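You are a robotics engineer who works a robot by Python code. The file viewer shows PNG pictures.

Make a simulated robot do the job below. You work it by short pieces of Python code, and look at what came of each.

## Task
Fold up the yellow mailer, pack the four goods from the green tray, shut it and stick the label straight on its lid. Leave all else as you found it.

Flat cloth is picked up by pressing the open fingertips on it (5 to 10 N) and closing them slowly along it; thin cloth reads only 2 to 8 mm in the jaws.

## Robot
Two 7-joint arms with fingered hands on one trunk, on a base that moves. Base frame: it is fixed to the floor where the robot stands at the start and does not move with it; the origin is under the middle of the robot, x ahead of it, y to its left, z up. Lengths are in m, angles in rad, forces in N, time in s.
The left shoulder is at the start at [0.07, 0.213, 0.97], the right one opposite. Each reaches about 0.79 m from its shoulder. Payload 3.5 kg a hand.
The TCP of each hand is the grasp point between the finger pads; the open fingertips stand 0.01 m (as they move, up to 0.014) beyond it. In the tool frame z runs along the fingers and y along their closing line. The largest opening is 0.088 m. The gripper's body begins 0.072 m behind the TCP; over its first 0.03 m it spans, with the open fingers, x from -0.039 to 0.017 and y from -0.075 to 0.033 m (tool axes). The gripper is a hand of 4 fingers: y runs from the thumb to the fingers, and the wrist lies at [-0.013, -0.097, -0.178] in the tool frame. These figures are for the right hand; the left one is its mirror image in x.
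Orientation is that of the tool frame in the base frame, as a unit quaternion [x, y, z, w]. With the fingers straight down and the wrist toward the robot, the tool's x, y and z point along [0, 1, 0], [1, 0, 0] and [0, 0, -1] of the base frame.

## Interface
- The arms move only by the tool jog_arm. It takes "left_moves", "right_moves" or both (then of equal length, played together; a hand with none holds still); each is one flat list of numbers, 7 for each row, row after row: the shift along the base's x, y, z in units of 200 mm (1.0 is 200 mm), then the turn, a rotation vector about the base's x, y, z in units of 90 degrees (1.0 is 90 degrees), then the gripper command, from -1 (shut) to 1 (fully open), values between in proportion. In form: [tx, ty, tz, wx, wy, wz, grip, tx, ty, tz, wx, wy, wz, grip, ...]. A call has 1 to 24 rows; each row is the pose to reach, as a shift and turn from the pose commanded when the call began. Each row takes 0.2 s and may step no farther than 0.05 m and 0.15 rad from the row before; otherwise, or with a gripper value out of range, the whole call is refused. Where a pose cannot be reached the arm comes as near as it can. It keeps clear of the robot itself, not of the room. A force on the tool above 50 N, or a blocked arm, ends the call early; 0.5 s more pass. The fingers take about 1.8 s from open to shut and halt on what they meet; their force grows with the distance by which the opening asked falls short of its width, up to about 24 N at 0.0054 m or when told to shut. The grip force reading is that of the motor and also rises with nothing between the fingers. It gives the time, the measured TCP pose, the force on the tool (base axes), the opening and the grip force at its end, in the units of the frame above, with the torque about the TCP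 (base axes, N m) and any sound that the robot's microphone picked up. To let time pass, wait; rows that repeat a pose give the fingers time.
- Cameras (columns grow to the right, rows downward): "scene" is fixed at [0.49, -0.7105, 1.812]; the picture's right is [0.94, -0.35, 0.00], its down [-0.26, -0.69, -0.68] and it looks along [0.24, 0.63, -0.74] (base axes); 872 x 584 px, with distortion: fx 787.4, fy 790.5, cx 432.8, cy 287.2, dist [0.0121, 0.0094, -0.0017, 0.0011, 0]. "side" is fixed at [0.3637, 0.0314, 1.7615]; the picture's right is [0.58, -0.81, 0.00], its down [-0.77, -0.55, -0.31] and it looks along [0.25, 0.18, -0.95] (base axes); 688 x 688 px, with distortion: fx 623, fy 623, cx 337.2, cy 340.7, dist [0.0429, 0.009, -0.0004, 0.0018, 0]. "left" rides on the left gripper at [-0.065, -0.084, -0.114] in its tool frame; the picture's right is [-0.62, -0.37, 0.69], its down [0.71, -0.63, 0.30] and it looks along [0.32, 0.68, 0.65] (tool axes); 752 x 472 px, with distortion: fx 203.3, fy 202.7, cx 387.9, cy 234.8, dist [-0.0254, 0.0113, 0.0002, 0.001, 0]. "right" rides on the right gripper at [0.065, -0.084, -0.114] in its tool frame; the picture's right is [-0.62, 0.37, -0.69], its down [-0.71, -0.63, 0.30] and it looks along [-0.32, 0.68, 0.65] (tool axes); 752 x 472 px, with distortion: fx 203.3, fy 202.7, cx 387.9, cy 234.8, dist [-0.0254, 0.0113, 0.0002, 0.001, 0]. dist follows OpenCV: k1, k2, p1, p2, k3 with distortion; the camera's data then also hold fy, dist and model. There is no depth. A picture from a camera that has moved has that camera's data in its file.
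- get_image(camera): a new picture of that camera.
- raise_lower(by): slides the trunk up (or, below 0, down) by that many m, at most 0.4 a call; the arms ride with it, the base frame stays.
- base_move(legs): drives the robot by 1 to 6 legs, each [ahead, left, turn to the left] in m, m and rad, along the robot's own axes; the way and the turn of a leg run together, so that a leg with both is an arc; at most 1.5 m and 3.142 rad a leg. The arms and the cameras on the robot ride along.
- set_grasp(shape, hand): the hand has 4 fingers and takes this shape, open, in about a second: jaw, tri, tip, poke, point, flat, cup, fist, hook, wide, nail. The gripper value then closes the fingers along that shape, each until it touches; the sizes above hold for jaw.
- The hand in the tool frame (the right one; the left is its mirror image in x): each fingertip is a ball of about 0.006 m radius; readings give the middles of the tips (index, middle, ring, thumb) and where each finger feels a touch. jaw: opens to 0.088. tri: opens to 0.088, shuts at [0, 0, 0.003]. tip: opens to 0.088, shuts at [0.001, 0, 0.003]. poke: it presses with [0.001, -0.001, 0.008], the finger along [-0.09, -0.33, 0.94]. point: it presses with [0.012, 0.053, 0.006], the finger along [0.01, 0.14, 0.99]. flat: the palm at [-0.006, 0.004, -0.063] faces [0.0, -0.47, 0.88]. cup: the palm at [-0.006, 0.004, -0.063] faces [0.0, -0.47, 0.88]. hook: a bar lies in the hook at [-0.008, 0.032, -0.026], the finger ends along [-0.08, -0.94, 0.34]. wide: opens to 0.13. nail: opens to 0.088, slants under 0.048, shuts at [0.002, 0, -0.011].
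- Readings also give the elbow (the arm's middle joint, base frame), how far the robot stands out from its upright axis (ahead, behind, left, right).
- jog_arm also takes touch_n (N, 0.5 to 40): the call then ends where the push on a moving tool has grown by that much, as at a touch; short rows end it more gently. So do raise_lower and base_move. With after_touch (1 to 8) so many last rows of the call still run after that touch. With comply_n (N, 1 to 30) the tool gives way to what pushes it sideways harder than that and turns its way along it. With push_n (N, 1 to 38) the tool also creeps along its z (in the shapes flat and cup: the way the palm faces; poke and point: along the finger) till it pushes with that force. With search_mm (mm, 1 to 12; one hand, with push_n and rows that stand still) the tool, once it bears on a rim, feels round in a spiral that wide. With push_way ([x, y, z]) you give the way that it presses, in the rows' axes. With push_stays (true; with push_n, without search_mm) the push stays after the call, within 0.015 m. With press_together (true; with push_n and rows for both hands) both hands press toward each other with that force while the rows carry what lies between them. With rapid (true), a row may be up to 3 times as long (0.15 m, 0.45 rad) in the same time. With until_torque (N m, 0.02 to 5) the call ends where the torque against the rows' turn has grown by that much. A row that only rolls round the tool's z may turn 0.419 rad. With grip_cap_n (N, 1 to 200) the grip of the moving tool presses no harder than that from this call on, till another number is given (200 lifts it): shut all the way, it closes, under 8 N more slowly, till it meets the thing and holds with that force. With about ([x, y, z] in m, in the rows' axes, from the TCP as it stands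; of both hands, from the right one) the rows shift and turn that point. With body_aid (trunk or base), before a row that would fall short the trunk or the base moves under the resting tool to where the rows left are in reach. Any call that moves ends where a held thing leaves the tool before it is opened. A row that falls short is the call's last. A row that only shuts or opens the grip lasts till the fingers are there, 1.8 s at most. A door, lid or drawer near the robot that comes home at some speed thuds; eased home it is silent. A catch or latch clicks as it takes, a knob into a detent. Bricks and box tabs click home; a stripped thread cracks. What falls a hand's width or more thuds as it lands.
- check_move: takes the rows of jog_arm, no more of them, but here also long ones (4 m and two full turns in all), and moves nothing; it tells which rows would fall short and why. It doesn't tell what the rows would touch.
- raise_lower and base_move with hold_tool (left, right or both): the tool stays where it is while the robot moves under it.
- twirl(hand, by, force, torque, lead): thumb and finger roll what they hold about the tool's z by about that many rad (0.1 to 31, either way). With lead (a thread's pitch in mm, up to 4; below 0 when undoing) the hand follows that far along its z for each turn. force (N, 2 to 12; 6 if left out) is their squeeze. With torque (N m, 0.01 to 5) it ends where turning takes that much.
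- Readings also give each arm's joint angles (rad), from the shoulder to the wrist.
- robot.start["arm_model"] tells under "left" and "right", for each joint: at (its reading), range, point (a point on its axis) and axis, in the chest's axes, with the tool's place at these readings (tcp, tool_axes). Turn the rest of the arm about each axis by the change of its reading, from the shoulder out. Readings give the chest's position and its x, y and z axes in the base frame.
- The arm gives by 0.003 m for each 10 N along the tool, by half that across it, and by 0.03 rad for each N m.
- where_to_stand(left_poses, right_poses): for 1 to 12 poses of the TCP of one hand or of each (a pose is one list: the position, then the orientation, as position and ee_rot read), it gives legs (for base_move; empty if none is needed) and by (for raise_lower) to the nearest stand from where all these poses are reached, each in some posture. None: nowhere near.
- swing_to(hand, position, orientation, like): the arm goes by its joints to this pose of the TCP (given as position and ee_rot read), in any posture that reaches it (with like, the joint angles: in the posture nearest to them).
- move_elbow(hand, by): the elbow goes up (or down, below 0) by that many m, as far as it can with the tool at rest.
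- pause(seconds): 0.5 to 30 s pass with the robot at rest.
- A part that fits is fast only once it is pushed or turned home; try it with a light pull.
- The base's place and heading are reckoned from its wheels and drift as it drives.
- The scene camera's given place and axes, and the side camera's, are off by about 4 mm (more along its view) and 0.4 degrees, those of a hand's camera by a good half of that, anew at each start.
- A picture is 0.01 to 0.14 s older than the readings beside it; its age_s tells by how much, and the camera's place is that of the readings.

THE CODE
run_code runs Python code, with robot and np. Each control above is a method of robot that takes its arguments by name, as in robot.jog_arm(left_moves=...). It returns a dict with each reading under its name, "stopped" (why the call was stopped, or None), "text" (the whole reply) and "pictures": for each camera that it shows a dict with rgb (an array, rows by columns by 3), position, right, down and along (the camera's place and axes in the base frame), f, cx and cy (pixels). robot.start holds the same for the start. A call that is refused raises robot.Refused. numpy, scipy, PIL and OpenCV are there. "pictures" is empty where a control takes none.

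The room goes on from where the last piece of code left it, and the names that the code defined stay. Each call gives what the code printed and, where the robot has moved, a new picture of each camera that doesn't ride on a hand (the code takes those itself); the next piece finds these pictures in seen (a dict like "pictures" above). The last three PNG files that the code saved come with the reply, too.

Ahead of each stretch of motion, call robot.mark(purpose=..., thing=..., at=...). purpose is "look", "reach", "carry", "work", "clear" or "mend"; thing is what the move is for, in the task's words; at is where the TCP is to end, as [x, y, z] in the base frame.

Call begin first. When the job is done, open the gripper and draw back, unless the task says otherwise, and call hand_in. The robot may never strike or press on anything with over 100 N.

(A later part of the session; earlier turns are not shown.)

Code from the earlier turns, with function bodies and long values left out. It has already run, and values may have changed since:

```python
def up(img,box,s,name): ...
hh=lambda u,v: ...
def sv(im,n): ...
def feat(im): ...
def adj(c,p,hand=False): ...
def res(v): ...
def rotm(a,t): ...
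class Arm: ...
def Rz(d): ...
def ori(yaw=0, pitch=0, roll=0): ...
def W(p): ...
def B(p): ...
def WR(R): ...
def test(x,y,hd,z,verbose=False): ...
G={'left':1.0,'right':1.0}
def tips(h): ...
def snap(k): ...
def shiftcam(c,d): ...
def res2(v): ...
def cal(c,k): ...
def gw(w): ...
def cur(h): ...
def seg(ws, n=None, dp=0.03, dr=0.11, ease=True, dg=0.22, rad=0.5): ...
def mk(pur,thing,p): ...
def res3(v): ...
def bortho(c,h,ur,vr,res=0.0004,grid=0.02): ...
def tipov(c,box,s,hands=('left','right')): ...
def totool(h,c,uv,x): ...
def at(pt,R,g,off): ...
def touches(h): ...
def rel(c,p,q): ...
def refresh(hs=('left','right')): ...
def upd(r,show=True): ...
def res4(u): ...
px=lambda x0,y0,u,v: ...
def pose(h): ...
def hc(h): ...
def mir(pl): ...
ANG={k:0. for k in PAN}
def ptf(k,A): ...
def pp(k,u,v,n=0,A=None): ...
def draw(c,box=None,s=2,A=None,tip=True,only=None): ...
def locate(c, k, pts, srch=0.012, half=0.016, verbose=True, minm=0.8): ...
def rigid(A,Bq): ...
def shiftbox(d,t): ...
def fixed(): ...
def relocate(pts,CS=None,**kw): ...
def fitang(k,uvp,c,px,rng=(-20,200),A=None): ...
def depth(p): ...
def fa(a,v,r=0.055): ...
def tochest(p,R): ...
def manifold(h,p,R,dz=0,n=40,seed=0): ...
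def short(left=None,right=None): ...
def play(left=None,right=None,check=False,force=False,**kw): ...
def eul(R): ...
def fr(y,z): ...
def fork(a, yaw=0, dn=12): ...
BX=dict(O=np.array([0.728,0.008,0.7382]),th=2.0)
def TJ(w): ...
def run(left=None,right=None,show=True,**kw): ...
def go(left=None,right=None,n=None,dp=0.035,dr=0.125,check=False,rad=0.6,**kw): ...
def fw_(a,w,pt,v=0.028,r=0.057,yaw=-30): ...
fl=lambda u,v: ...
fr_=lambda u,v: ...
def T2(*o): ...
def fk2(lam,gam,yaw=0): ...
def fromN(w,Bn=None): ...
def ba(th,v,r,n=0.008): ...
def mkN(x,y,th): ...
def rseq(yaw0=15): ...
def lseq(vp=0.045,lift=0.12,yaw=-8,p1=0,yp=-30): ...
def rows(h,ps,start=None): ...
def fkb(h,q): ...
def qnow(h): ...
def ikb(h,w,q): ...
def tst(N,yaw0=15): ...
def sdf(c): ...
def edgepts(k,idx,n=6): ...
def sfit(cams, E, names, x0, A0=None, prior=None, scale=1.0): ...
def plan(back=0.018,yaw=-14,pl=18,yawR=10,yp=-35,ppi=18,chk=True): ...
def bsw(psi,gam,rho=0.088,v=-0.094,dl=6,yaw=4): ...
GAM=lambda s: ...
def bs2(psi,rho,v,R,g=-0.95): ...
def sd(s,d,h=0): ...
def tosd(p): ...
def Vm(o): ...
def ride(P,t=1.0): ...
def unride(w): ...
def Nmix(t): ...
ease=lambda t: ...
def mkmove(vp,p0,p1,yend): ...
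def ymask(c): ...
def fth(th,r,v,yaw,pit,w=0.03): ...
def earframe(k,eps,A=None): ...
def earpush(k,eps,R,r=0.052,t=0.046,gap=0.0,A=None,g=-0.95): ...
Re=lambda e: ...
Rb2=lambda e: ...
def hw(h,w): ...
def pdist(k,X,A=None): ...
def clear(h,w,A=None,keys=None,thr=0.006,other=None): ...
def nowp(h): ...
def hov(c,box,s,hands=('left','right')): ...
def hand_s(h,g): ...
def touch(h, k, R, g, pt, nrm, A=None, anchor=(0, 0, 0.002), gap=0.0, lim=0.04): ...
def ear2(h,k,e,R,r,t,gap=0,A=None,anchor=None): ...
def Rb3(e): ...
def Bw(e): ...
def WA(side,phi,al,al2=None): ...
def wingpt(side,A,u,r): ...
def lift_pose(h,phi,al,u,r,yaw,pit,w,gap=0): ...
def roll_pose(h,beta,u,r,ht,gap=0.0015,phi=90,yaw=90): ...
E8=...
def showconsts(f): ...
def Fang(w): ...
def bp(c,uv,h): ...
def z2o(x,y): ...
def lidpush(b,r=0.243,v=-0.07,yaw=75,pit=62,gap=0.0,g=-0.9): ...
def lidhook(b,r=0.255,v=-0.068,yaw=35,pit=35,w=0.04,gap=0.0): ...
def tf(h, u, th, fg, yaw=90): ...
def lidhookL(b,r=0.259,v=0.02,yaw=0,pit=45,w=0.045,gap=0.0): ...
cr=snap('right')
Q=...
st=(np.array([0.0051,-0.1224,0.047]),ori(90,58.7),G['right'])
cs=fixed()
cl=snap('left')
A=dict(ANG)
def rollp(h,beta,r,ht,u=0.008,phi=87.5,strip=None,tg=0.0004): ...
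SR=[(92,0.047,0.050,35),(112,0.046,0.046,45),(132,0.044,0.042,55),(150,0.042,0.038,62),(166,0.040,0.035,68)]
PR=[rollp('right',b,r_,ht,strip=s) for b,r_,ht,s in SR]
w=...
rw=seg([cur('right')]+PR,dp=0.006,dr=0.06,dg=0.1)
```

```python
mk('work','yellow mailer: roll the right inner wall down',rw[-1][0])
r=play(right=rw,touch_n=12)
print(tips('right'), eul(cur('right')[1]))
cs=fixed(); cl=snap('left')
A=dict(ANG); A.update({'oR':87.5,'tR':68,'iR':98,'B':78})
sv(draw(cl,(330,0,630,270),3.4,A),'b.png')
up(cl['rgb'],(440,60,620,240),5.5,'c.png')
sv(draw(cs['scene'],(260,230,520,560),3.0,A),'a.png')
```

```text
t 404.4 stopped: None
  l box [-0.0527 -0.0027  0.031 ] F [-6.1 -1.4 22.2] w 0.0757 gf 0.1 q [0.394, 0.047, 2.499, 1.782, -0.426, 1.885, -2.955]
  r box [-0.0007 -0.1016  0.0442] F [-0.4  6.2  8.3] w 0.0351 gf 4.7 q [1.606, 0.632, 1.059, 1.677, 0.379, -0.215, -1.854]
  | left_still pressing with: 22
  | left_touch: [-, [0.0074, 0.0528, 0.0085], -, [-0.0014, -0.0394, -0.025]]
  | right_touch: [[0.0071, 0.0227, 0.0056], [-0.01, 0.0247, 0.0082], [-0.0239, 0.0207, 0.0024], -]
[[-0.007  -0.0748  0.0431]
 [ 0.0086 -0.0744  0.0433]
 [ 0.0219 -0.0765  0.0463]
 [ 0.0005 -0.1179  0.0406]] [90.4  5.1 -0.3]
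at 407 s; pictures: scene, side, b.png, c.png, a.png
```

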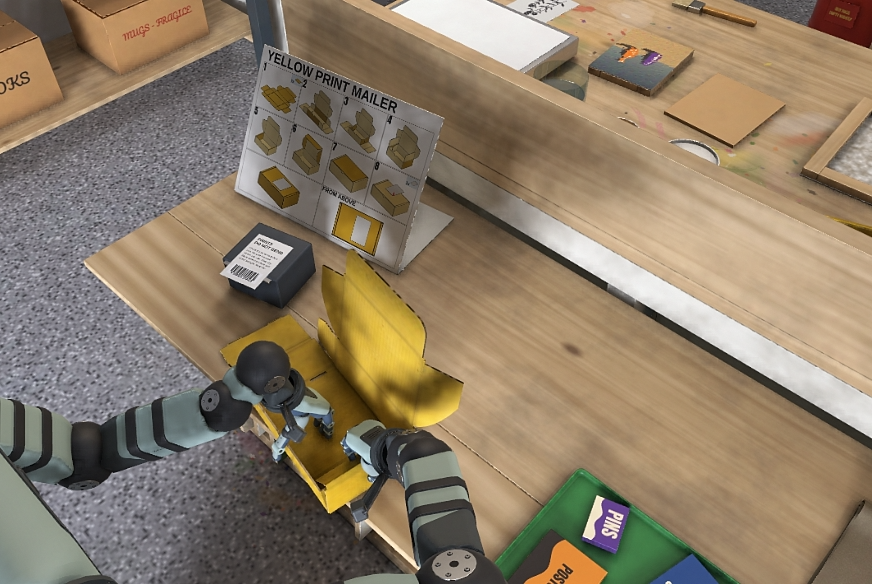

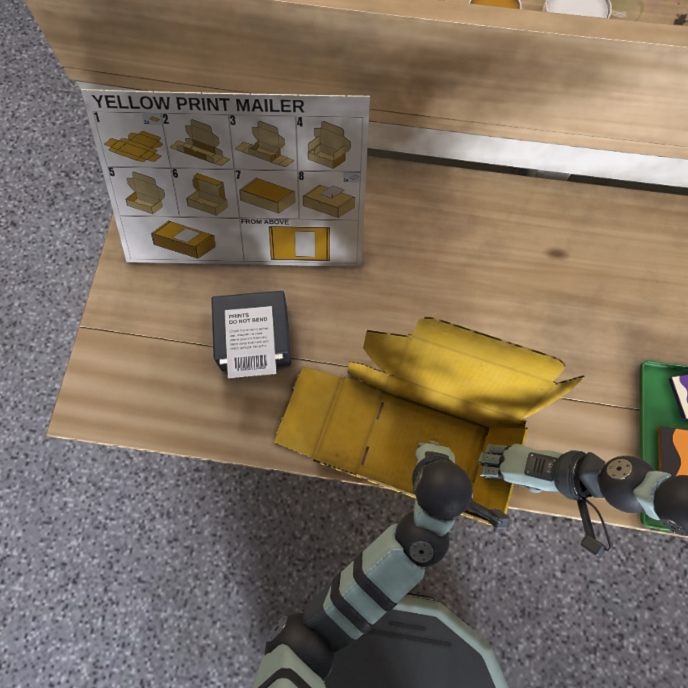

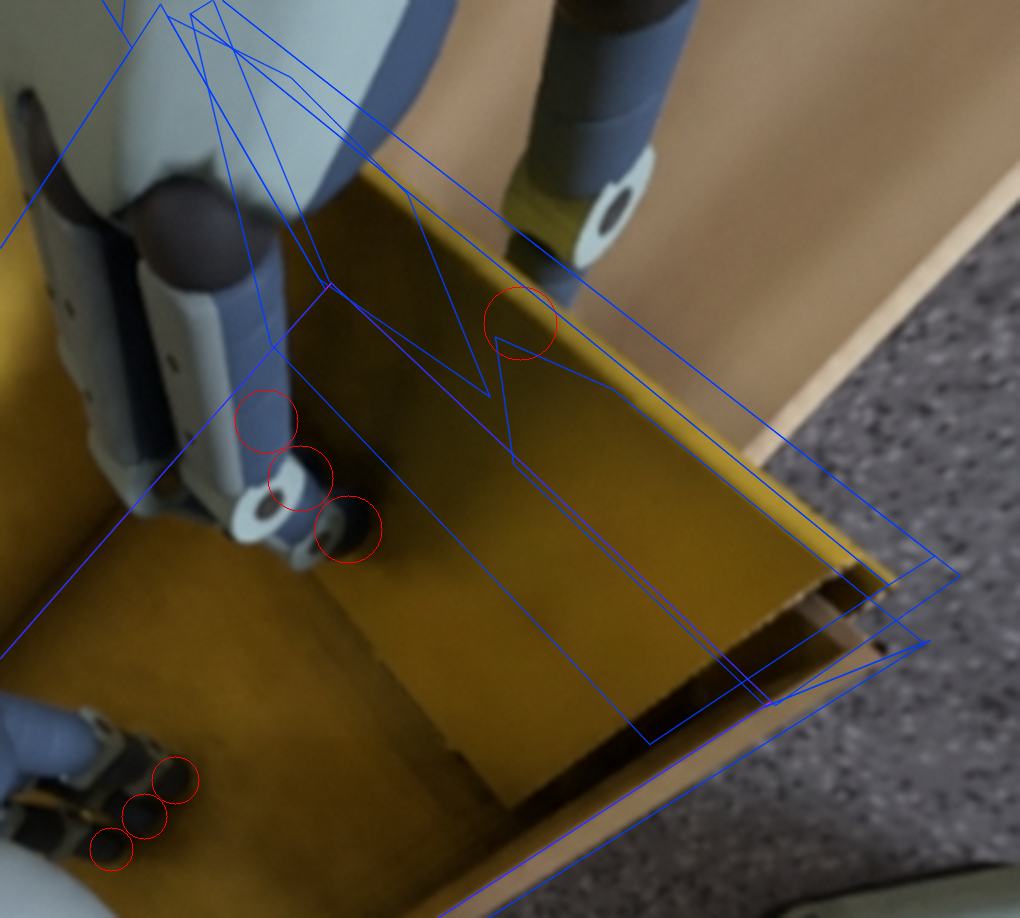

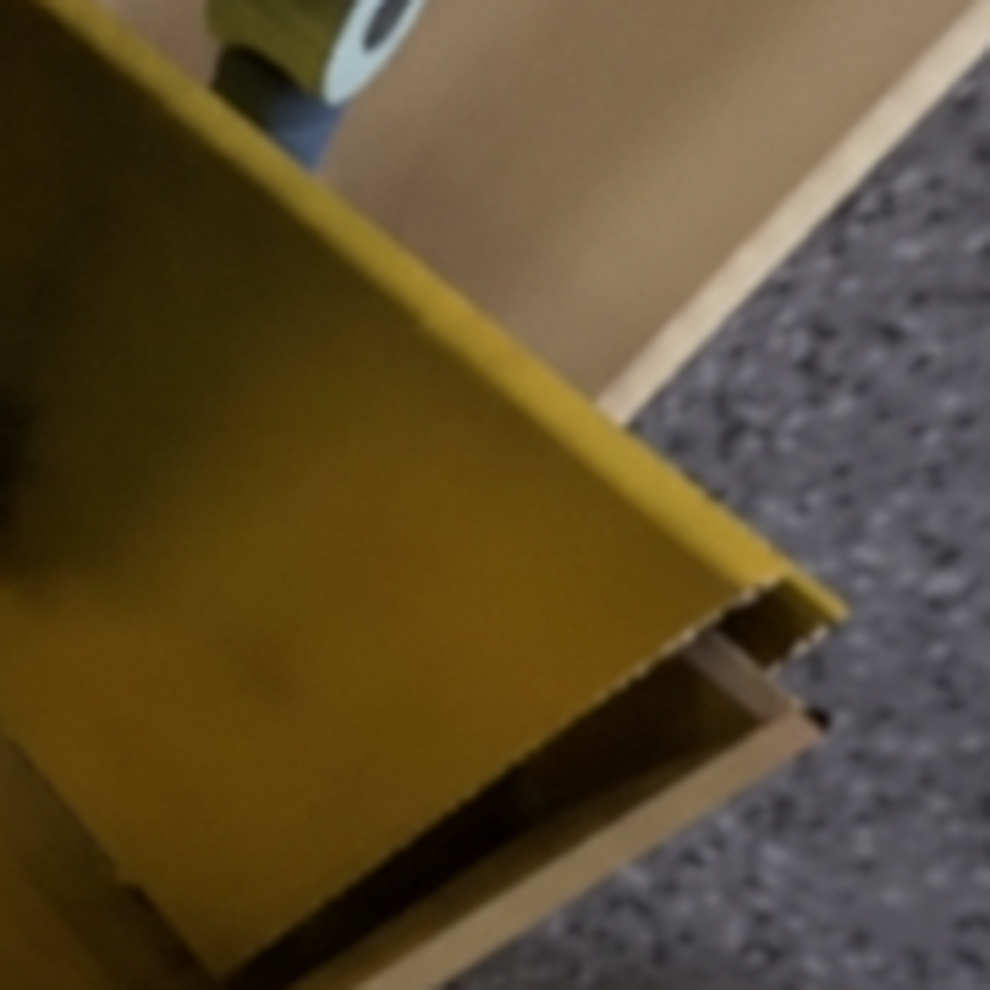

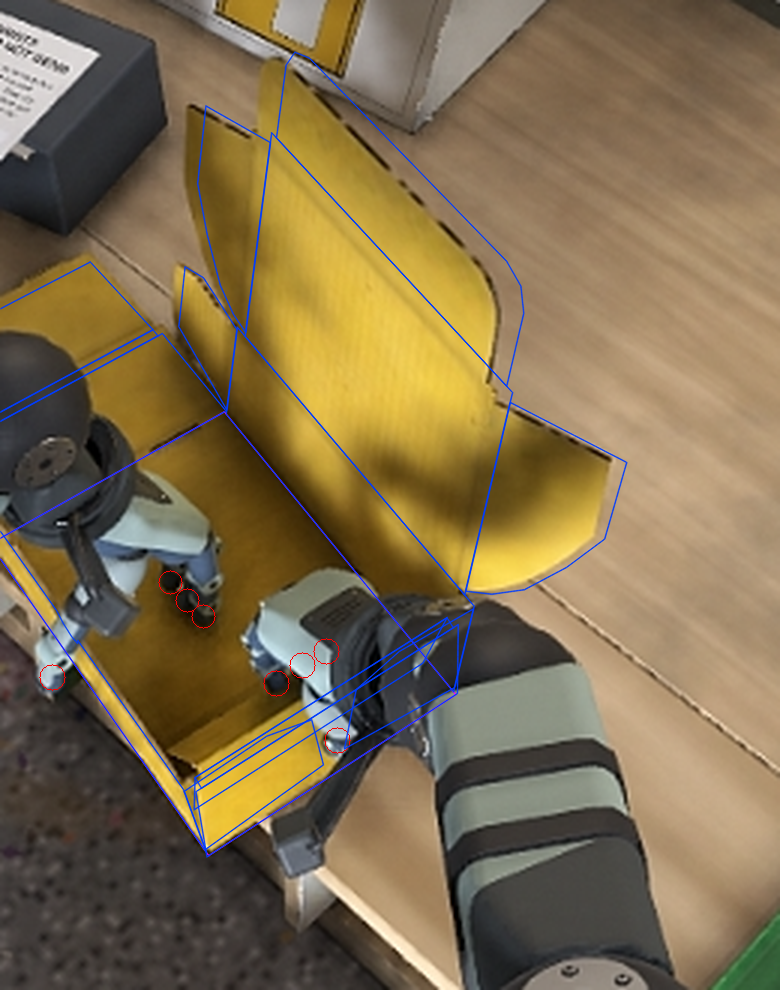

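```python
print(E8 if 'E8' in globals() else None)
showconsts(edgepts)
cs=fixed()
BX['O']=BX['O']+Rz(BX['th'])@np.array([-0.002,0.0023,0])
A=dict(ANG); A.update({'oR':89,'tR':55,'iR':85,'B':81})
sv(draw(cs['side'],(265,340,545,540),3.8,A),'b.png')
sv(draw(cs['scene'],(210,300,430,530),4.4,A),'a.png')
sv(draw(cl,(230,0,630,330),2.6,A),'c.png')
```

```text
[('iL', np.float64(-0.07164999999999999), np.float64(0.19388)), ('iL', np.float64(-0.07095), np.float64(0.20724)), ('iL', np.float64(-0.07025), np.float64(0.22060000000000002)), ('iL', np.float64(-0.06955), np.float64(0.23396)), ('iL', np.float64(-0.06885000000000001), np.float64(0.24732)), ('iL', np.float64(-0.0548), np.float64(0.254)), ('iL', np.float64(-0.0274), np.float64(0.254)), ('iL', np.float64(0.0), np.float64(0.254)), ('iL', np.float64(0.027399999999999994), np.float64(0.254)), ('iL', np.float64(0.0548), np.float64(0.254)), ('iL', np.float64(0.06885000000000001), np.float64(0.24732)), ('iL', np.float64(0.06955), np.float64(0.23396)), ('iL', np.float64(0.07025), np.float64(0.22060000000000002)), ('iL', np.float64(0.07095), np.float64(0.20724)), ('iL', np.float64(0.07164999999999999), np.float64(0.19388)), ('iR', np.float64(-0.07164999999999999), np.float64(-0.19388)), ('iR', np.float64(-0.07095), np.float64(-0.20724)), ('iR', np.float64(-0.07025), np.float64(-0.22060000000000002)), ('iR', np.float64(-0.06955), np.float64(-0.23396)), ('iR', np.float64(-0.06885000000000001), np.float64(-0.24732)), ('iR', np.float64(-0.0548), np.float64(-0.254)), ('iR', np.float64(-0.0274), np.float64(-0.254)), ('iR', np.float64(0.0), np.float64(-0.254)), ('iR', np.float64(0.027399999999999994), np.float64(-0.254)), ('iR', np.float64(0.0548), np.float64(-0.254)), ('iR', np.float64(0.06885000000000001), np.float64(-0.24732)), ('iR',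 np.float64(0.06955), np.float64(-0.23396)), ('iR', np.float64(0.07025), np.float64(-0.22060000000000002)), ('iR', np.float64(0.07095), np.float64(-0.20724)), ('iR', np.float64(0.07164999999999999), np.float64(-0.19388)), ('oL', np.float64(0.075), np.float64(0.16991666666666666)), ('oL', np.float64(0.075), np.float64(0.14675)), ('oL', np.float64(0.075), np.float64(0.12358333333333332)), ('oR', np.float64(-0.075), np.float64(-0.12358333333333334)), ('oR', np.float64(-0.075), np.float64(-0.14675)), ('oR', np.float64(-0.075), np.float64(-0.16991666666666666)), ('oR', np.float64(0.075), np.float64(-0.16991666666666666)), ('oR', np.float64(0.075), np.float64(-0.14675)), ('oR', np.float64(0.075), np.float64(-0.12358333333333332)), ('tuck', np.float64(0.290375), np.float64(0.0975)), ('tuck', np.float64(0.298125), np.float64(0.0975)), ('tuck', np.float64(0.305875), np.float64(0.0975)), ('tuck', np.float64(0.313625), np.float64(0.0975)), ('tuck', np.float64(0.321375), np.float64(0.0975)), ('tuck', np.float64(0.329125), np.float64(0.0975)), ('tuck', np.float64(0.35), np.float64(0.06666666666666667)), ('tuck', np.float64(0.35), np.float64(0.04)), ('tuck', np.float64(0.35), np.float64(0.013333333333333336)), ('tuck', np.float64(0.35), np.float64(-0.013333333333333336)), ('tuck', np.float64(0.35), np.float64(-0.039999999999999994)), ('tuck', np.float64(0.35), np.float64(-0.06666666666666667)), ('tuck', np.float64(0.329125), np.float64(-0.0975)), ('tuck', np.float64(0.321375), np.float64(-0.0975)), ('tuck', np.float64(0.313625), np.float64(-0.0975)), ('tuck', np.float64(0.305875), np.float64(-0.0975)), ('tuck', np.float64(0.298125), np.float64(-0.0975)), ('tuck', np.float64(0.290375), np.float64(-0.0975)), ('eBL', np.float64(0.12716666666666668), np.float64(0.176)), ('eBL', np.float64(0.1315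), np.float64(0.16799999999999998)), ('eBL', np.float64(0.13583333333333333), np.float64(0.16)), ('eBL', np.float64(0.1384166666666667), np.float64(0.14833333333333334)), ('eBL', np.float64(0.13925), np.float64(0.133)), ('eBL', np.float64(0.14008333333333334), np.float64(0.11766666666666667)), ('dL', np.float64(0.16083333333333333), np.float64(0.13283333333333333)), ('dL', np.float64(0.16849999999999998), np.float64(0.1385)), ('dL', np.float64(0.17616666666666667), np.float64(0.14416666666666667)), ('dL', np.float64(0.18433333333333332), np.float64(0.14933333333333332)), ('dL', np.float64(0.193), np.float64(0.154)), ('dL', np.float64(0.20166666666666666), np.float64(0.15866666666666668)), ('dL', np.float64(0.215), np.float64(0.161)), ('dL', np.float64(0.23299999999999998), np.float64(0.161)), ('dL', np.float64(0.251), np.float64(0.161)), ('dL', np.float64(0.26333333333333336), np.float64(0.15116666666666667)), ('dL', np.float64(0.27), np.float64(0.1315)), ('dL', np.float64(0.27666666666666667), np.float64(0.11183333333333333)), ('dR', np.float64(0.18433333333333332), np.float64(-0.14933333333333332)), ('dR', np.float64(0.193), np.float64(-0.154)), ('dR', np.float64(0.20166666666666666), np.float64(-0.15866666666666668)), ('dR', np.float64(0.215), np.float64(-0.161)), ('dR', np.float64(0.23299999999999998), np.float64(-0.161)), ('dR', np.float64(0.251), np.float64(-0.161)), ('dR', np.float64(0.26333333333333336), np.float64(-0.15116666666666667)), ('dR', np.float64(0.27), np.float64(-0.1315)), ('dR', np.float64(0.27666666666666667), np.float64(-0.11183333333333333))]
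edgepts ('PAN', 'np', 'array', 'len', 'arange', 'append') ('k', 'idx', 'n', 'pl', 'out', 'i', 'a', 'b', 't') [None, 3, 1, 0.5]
at 410 s; pictures: b.png, a.png, c.png
```

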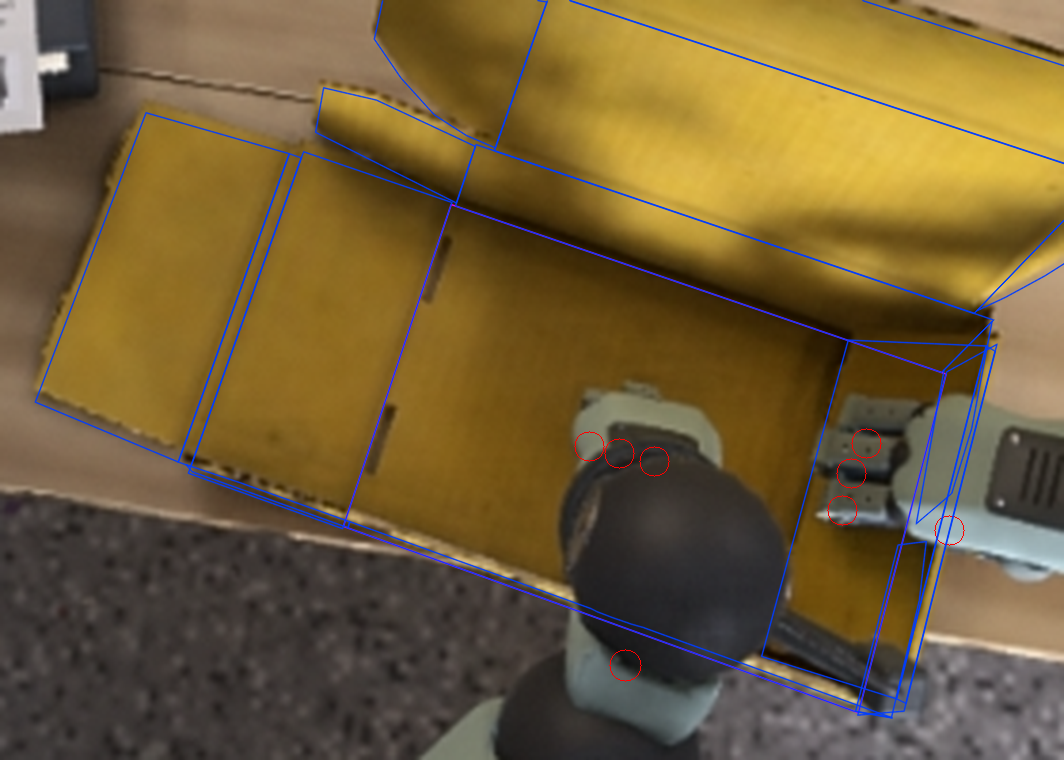

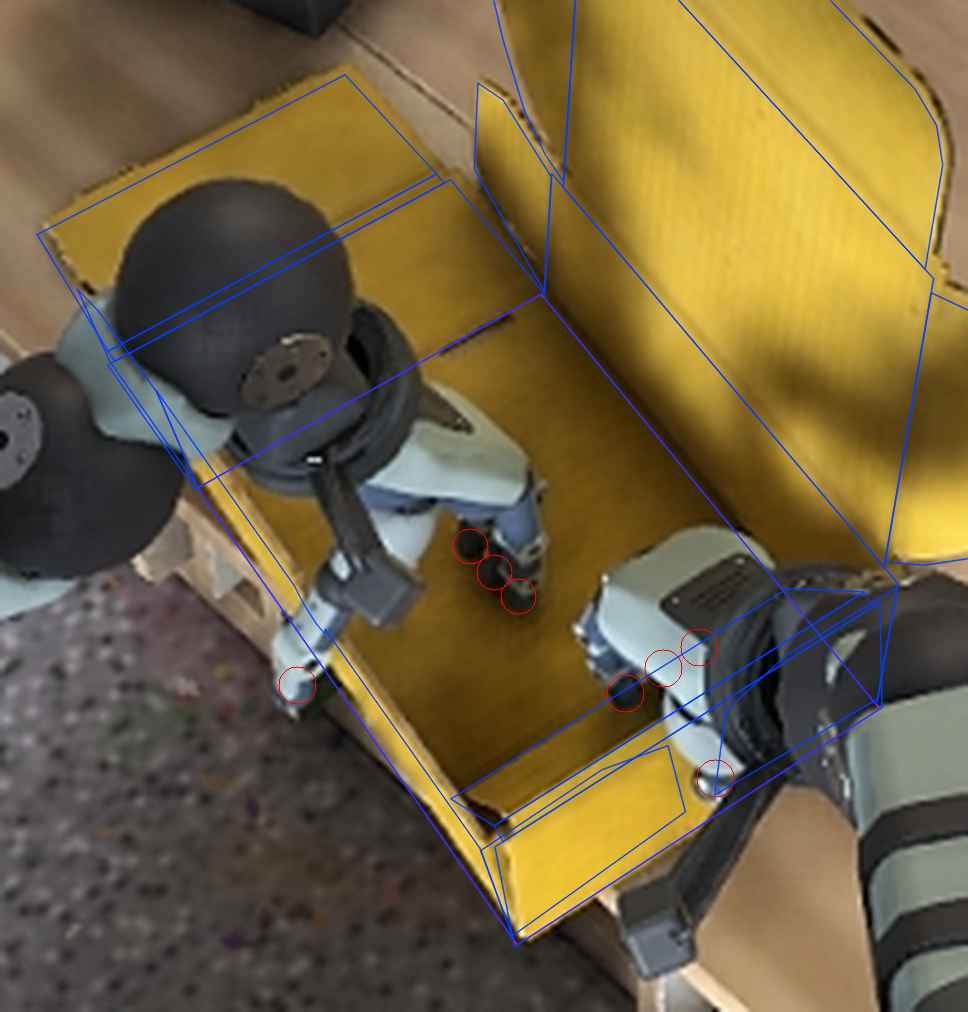

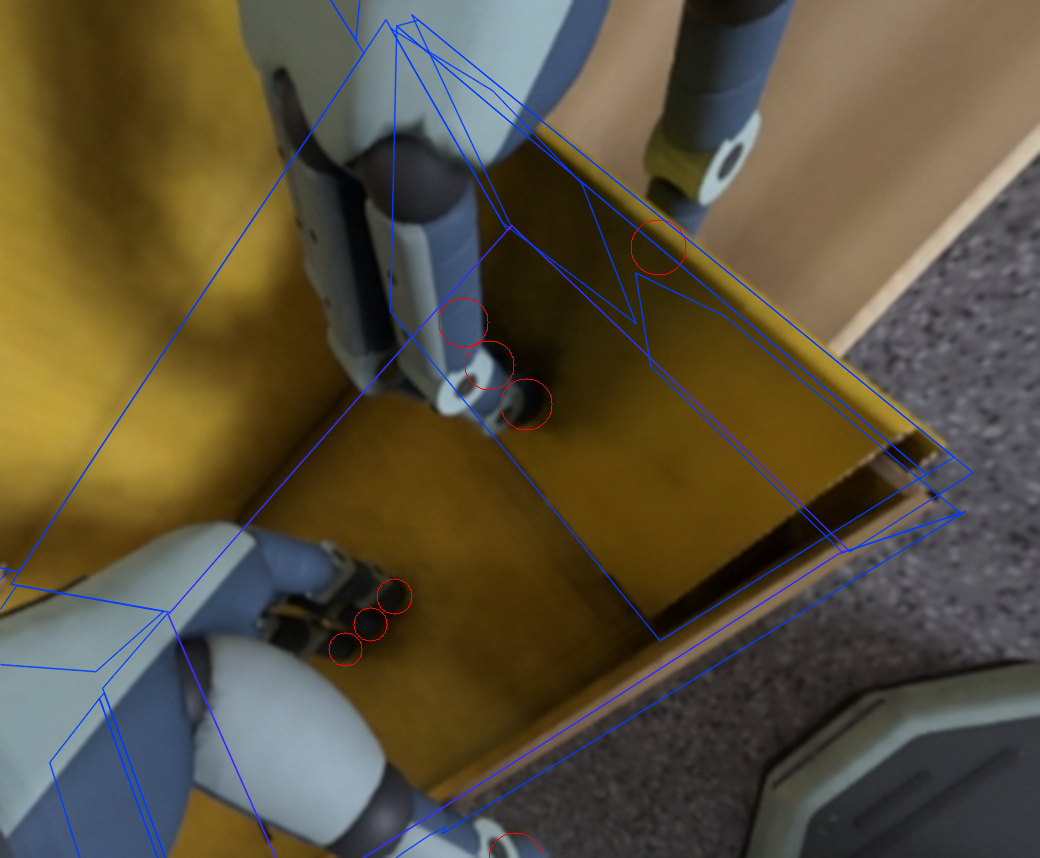

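```python
BX['O']=BX['O']+Rz(BX['th'])@np.array([0.003,0,0]); BX['th']-=0.4
w=cur('right')
mk('work','yellow mailer: press the right inner wall out against the ears',w[0])
st=(np.array([-0.002,-0.1089,0.0382]),ori(90.4,4.4),-0.59)
rw=[(st[0]+np.array([0,-0.0003,-0.002])*t,ori(90.4,4.4-3*t),-0.59-0.41*min(1,t*1.2)) for t in (0.2,0.4,0.6,0.8,1,1,1)]
r=play(right=rw,start={'right':st},force=True,grip_cap_n=16); cmdR=rw[-1]
print(r['text'][-600:] if 'click' in r['text'] else 'no click')
print(tips('right'), eul(cur('right')[1]))
cs=fixed(); cl=snap('left')
A=dict(ANG); A.update({'oR':89,'tR':70,'iR':100,'B':81})
sv(draw(cl,(330,0,630,270),3.4,A),'b.png')
up(cl['rgb'],(440,60,620,240),5.5,'c.png')
sv(draw(cs['scene'],(260,230,520,560),3.0,A),'a.png')
```

```text
t 412.4 stopped: None
  l box [-0.0528 -0.0054  0.0308] F [-5.3 -0.9 21.2] w 0.0756 gf 0.0 q [0.394, 0.045, 2.505, 1.778, -0.424, 1.883, -2.958]
  r box [-0.0005 -0.1041  0.0438] F [-1.4  7.4 12.6] w 0.0355 gf 5.4 q [1.628, 0.6, 1.051, 1.67, 0.419, -0.204, -1.829]
  | left_mean force: [-4.87, -3.2, 21.26]
  | left_still pressing with: 22
  | left_touch: [-, [0.0083, 0.0528, 0.0093], -, [-0.0017, -0.0407, -0.0238]]
  | right_mean force: [-3.45, 7.1, 11.96]
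  | right_touch: [[0.0048, 0.0238, 0.0046], [-0.0106, 0.0266, 0.0095], [-0.0238, 0.0221, 0.0025], -]
no click
[[-0.0062 -0.077   0.0411]
 [ 0.0089 -0.0752  0.0424]
 [ 0.022  -0.0787  0.0446]
 [ 0.0009 -0.1205  0.0409]] [90.7  2.4 -0.3]
at 415 s; pictures: scene, side, b.png, c.png, a.png
```

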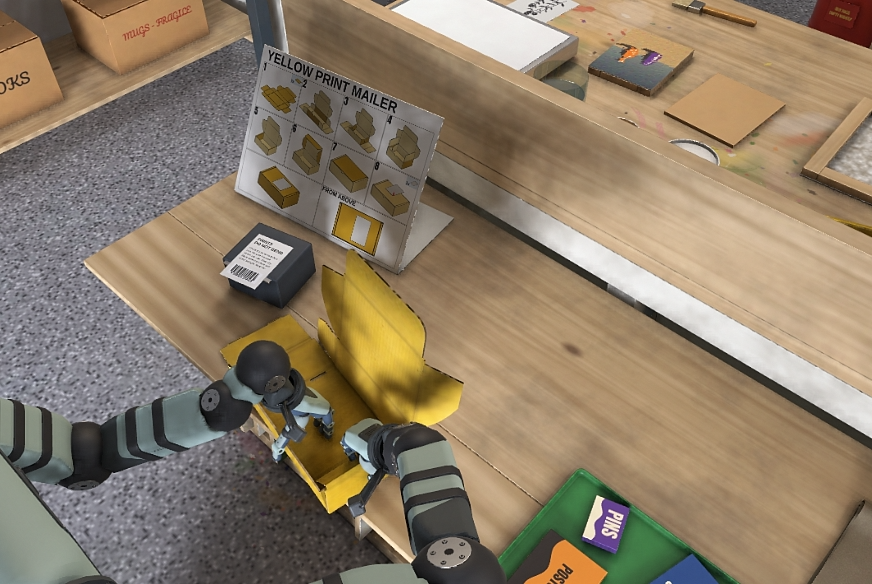

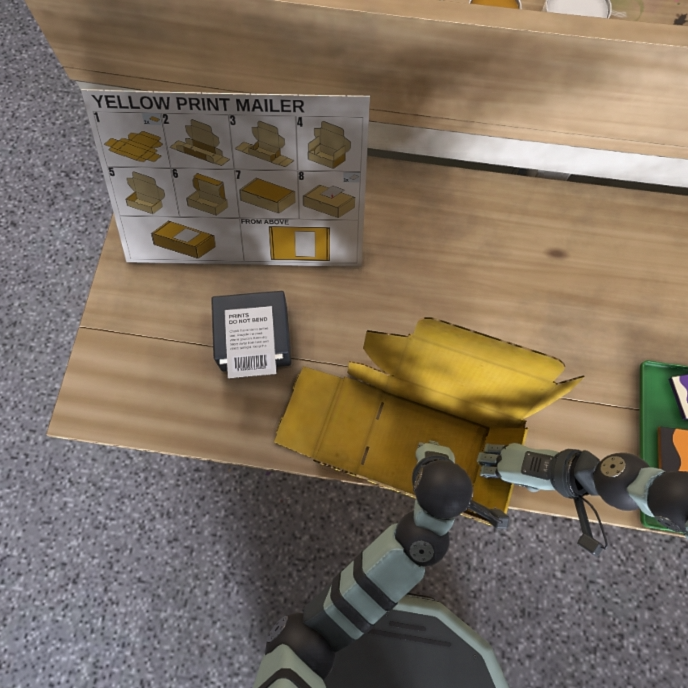

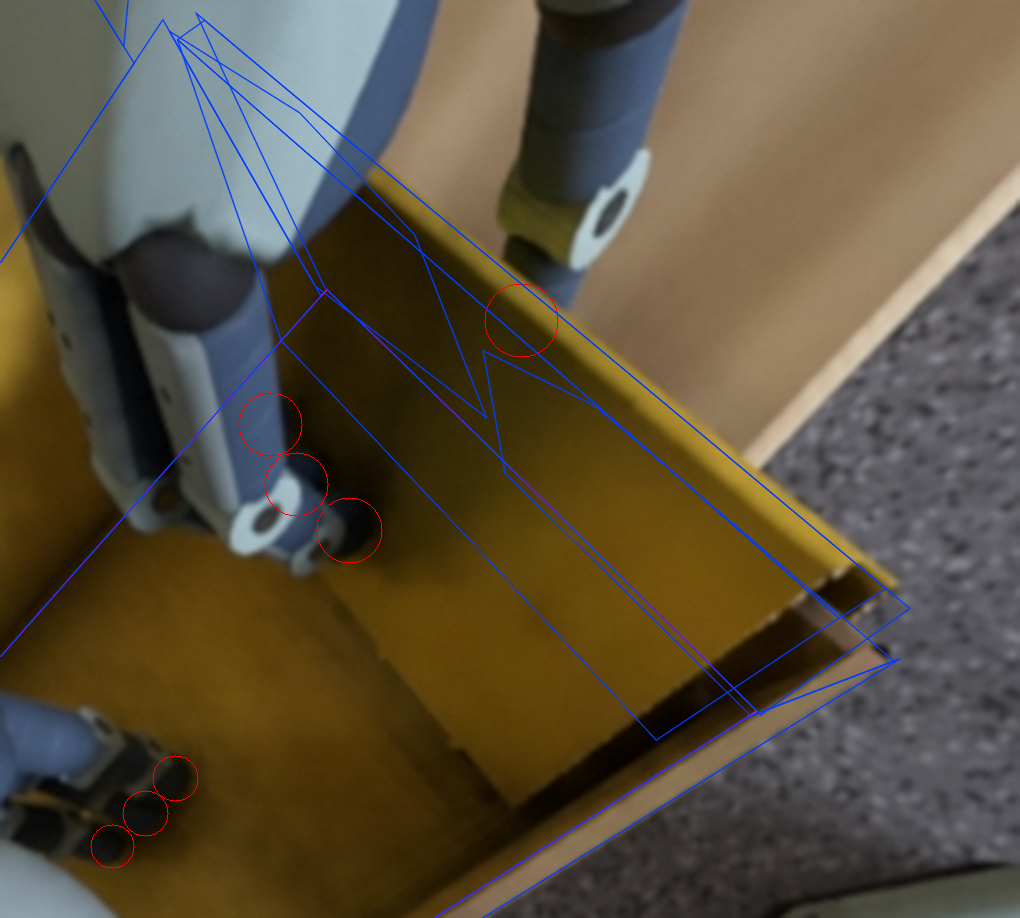

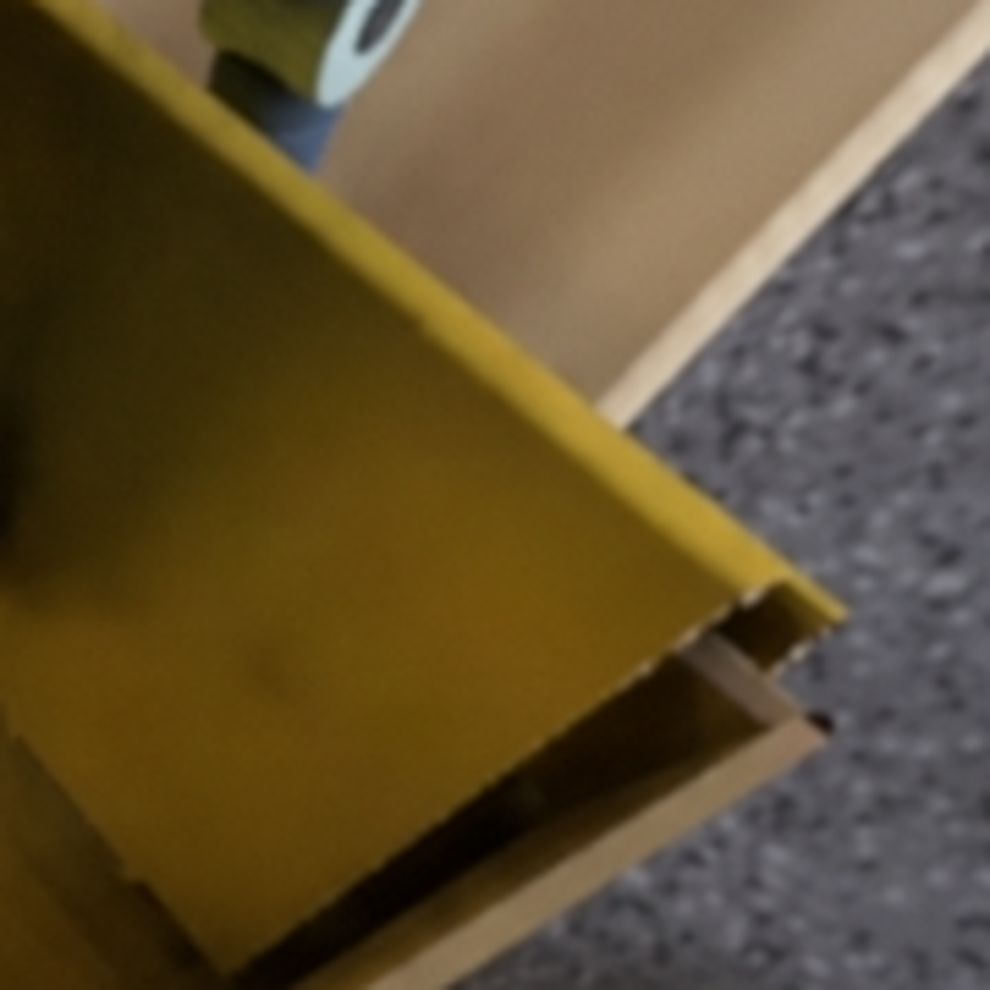

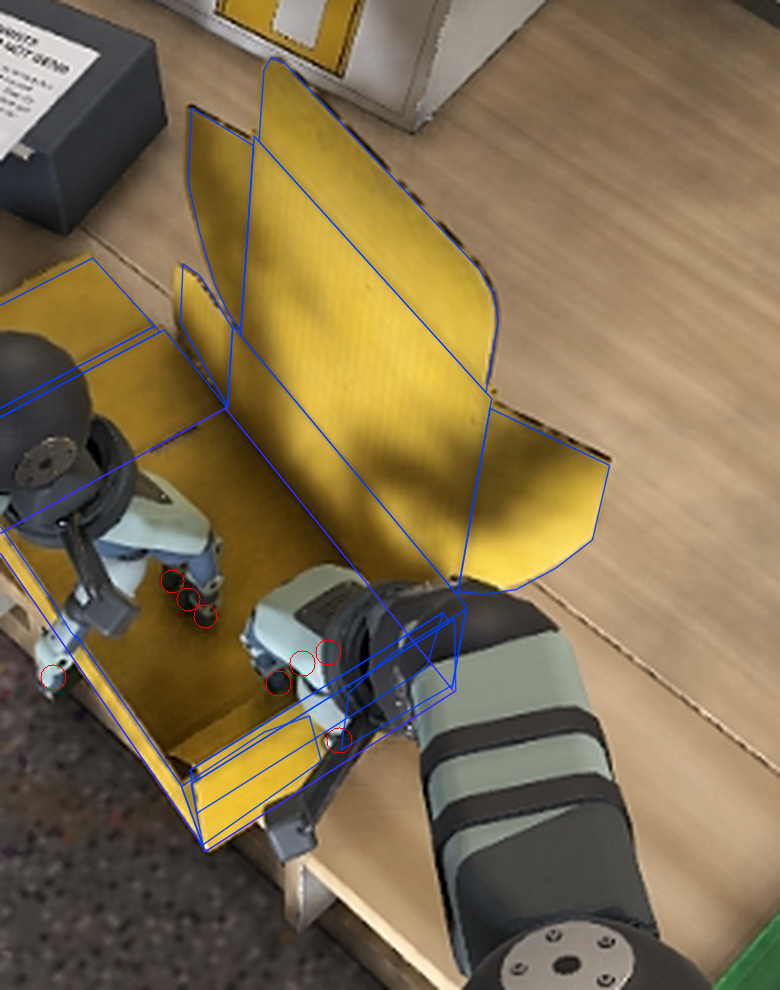

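```python
def hookp(h,a,s,ths,r,ht,u=0.008,tg=0.0005):
    m=1 if h=='right' else -1
    a_,s_=np.radians(a),np.radians(s)
    H=np.array([-0.0693*np.sin(a_),0.001+0.0693*np.cos(a_)]); t_=np.radians(ths)-a_
    Rg=H+0.0057*np.array([np.sin(t_),np.cos(t_)])
    fg=Rg+r*np.array([np.cos(s_),-np.sin(s_)])+0.0073*np.array([np.sin(s_),np.cos(s_)])
    th=np.array([-(ht-0.001)*np.tan(a_)-0.008/np.cos(a_)-tg,ht])
    he=Rg[1]+(-0.001-(0.0022-Rg[0])*np.sin(s_))/np.cos(s_)
    cv=lambda x:(m*(-0.112+x[0]),x[1])
    return tf(h,u,cv(th),cv(fg),yaw=90),he,fg
HP=[hookp('right',5,35,50,0.044,0.04,tg=0.003),hookp('right',9,28,49,0.043,0.038,tg=0.002),hookp('right',13,25.5,48,0.0415,0.036)]
for w,he,fg in HP: print(np.round(w[0],4),eul(w[1]),round(w[2],2),round(he,4),np.round(fg,4))
st=(cmdR[0],cmdR[1],-0.05)
w0=cur('right'); w0=(w0[0]+np.array([0,-0.001,-0.002]),w0[1],-0.03)
rw=[((st[0]+w0[0])/2,st[1],-0.3),w0]+seg([w0]+[x[0] for x in HP],dp=0.004,dr=0.05)
print(len(rw))
mk('mend','yellow mailer: press the ears down under the right inner wall',rw[-1][0])
r=play(right=rw,start={'right':cmdR},force=True); cmdR=rw[-1]
print(tips('right'), eul(cur('right')[1]))
cs=fixed(); cl=snap('left')
A=dict(ANG); A.update({'oR':77,'tR':48,'iR':77,'B':86})
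sv(draw(cl,(330,0,680,270),3.0,A),'b.png')
up(cl['rgb'],(470,60,650,240),5.5,'c.png')
sv(draw(cs['scene'],(260,230,520,560),3.0,A),'a.png')
```

```text
[-0.001  -0.1006  0.0499] [90.  16.8  0. ] -0.04 0.0699 [0.0382 0.0548]
[-0.001  -0.1037  0.0514] [90.  24.8  0. ] -0.04 0.0677 [0.0342 0.0601]
[-0.001  -0.1073  0.0512] [90. 31.  0.] -0.1 0.0652 [0.0283 0.0619]
15
t 419.9 stopped: None
  l box [-0.052  -0.0059  0.0307] F [-6.5  0.9 23.4] w 0.0755 gf 0.0 q [0.396, 0.045, 2.505, 1.78, -0.424, 1.888, -2.957]
  r box [ 0.0004 -0.1073  0.051 ] F [-1.2  2.1  1.3] w 0.0406 gf 0.0 q [1.349, 0.819, 1.141, 1.625, -0.042, -0.456, -1.997]
  | left_still pressing with: 22
  | left_touch: [-, [0.0071, 0.0523, 0.0088], -, [-0.0019, -0.0387, -0.0257]]
  | right_touch: [[0.0044, 0.023, 0.0043], [-0.0087, 0.0227, 0.0063], -, -]
[[-0.0051 -0.0821  0.0616]
 [ 0.0093 -0.0815  0.062 ]
 [ 0.0236 -0.0848  0.064 ]
 [ 0.0007 -0.1291  0.0361]] [90.2 30.7  0.2]
at 423 s; pictures: scene, side, b.png, c.png, a.png
```

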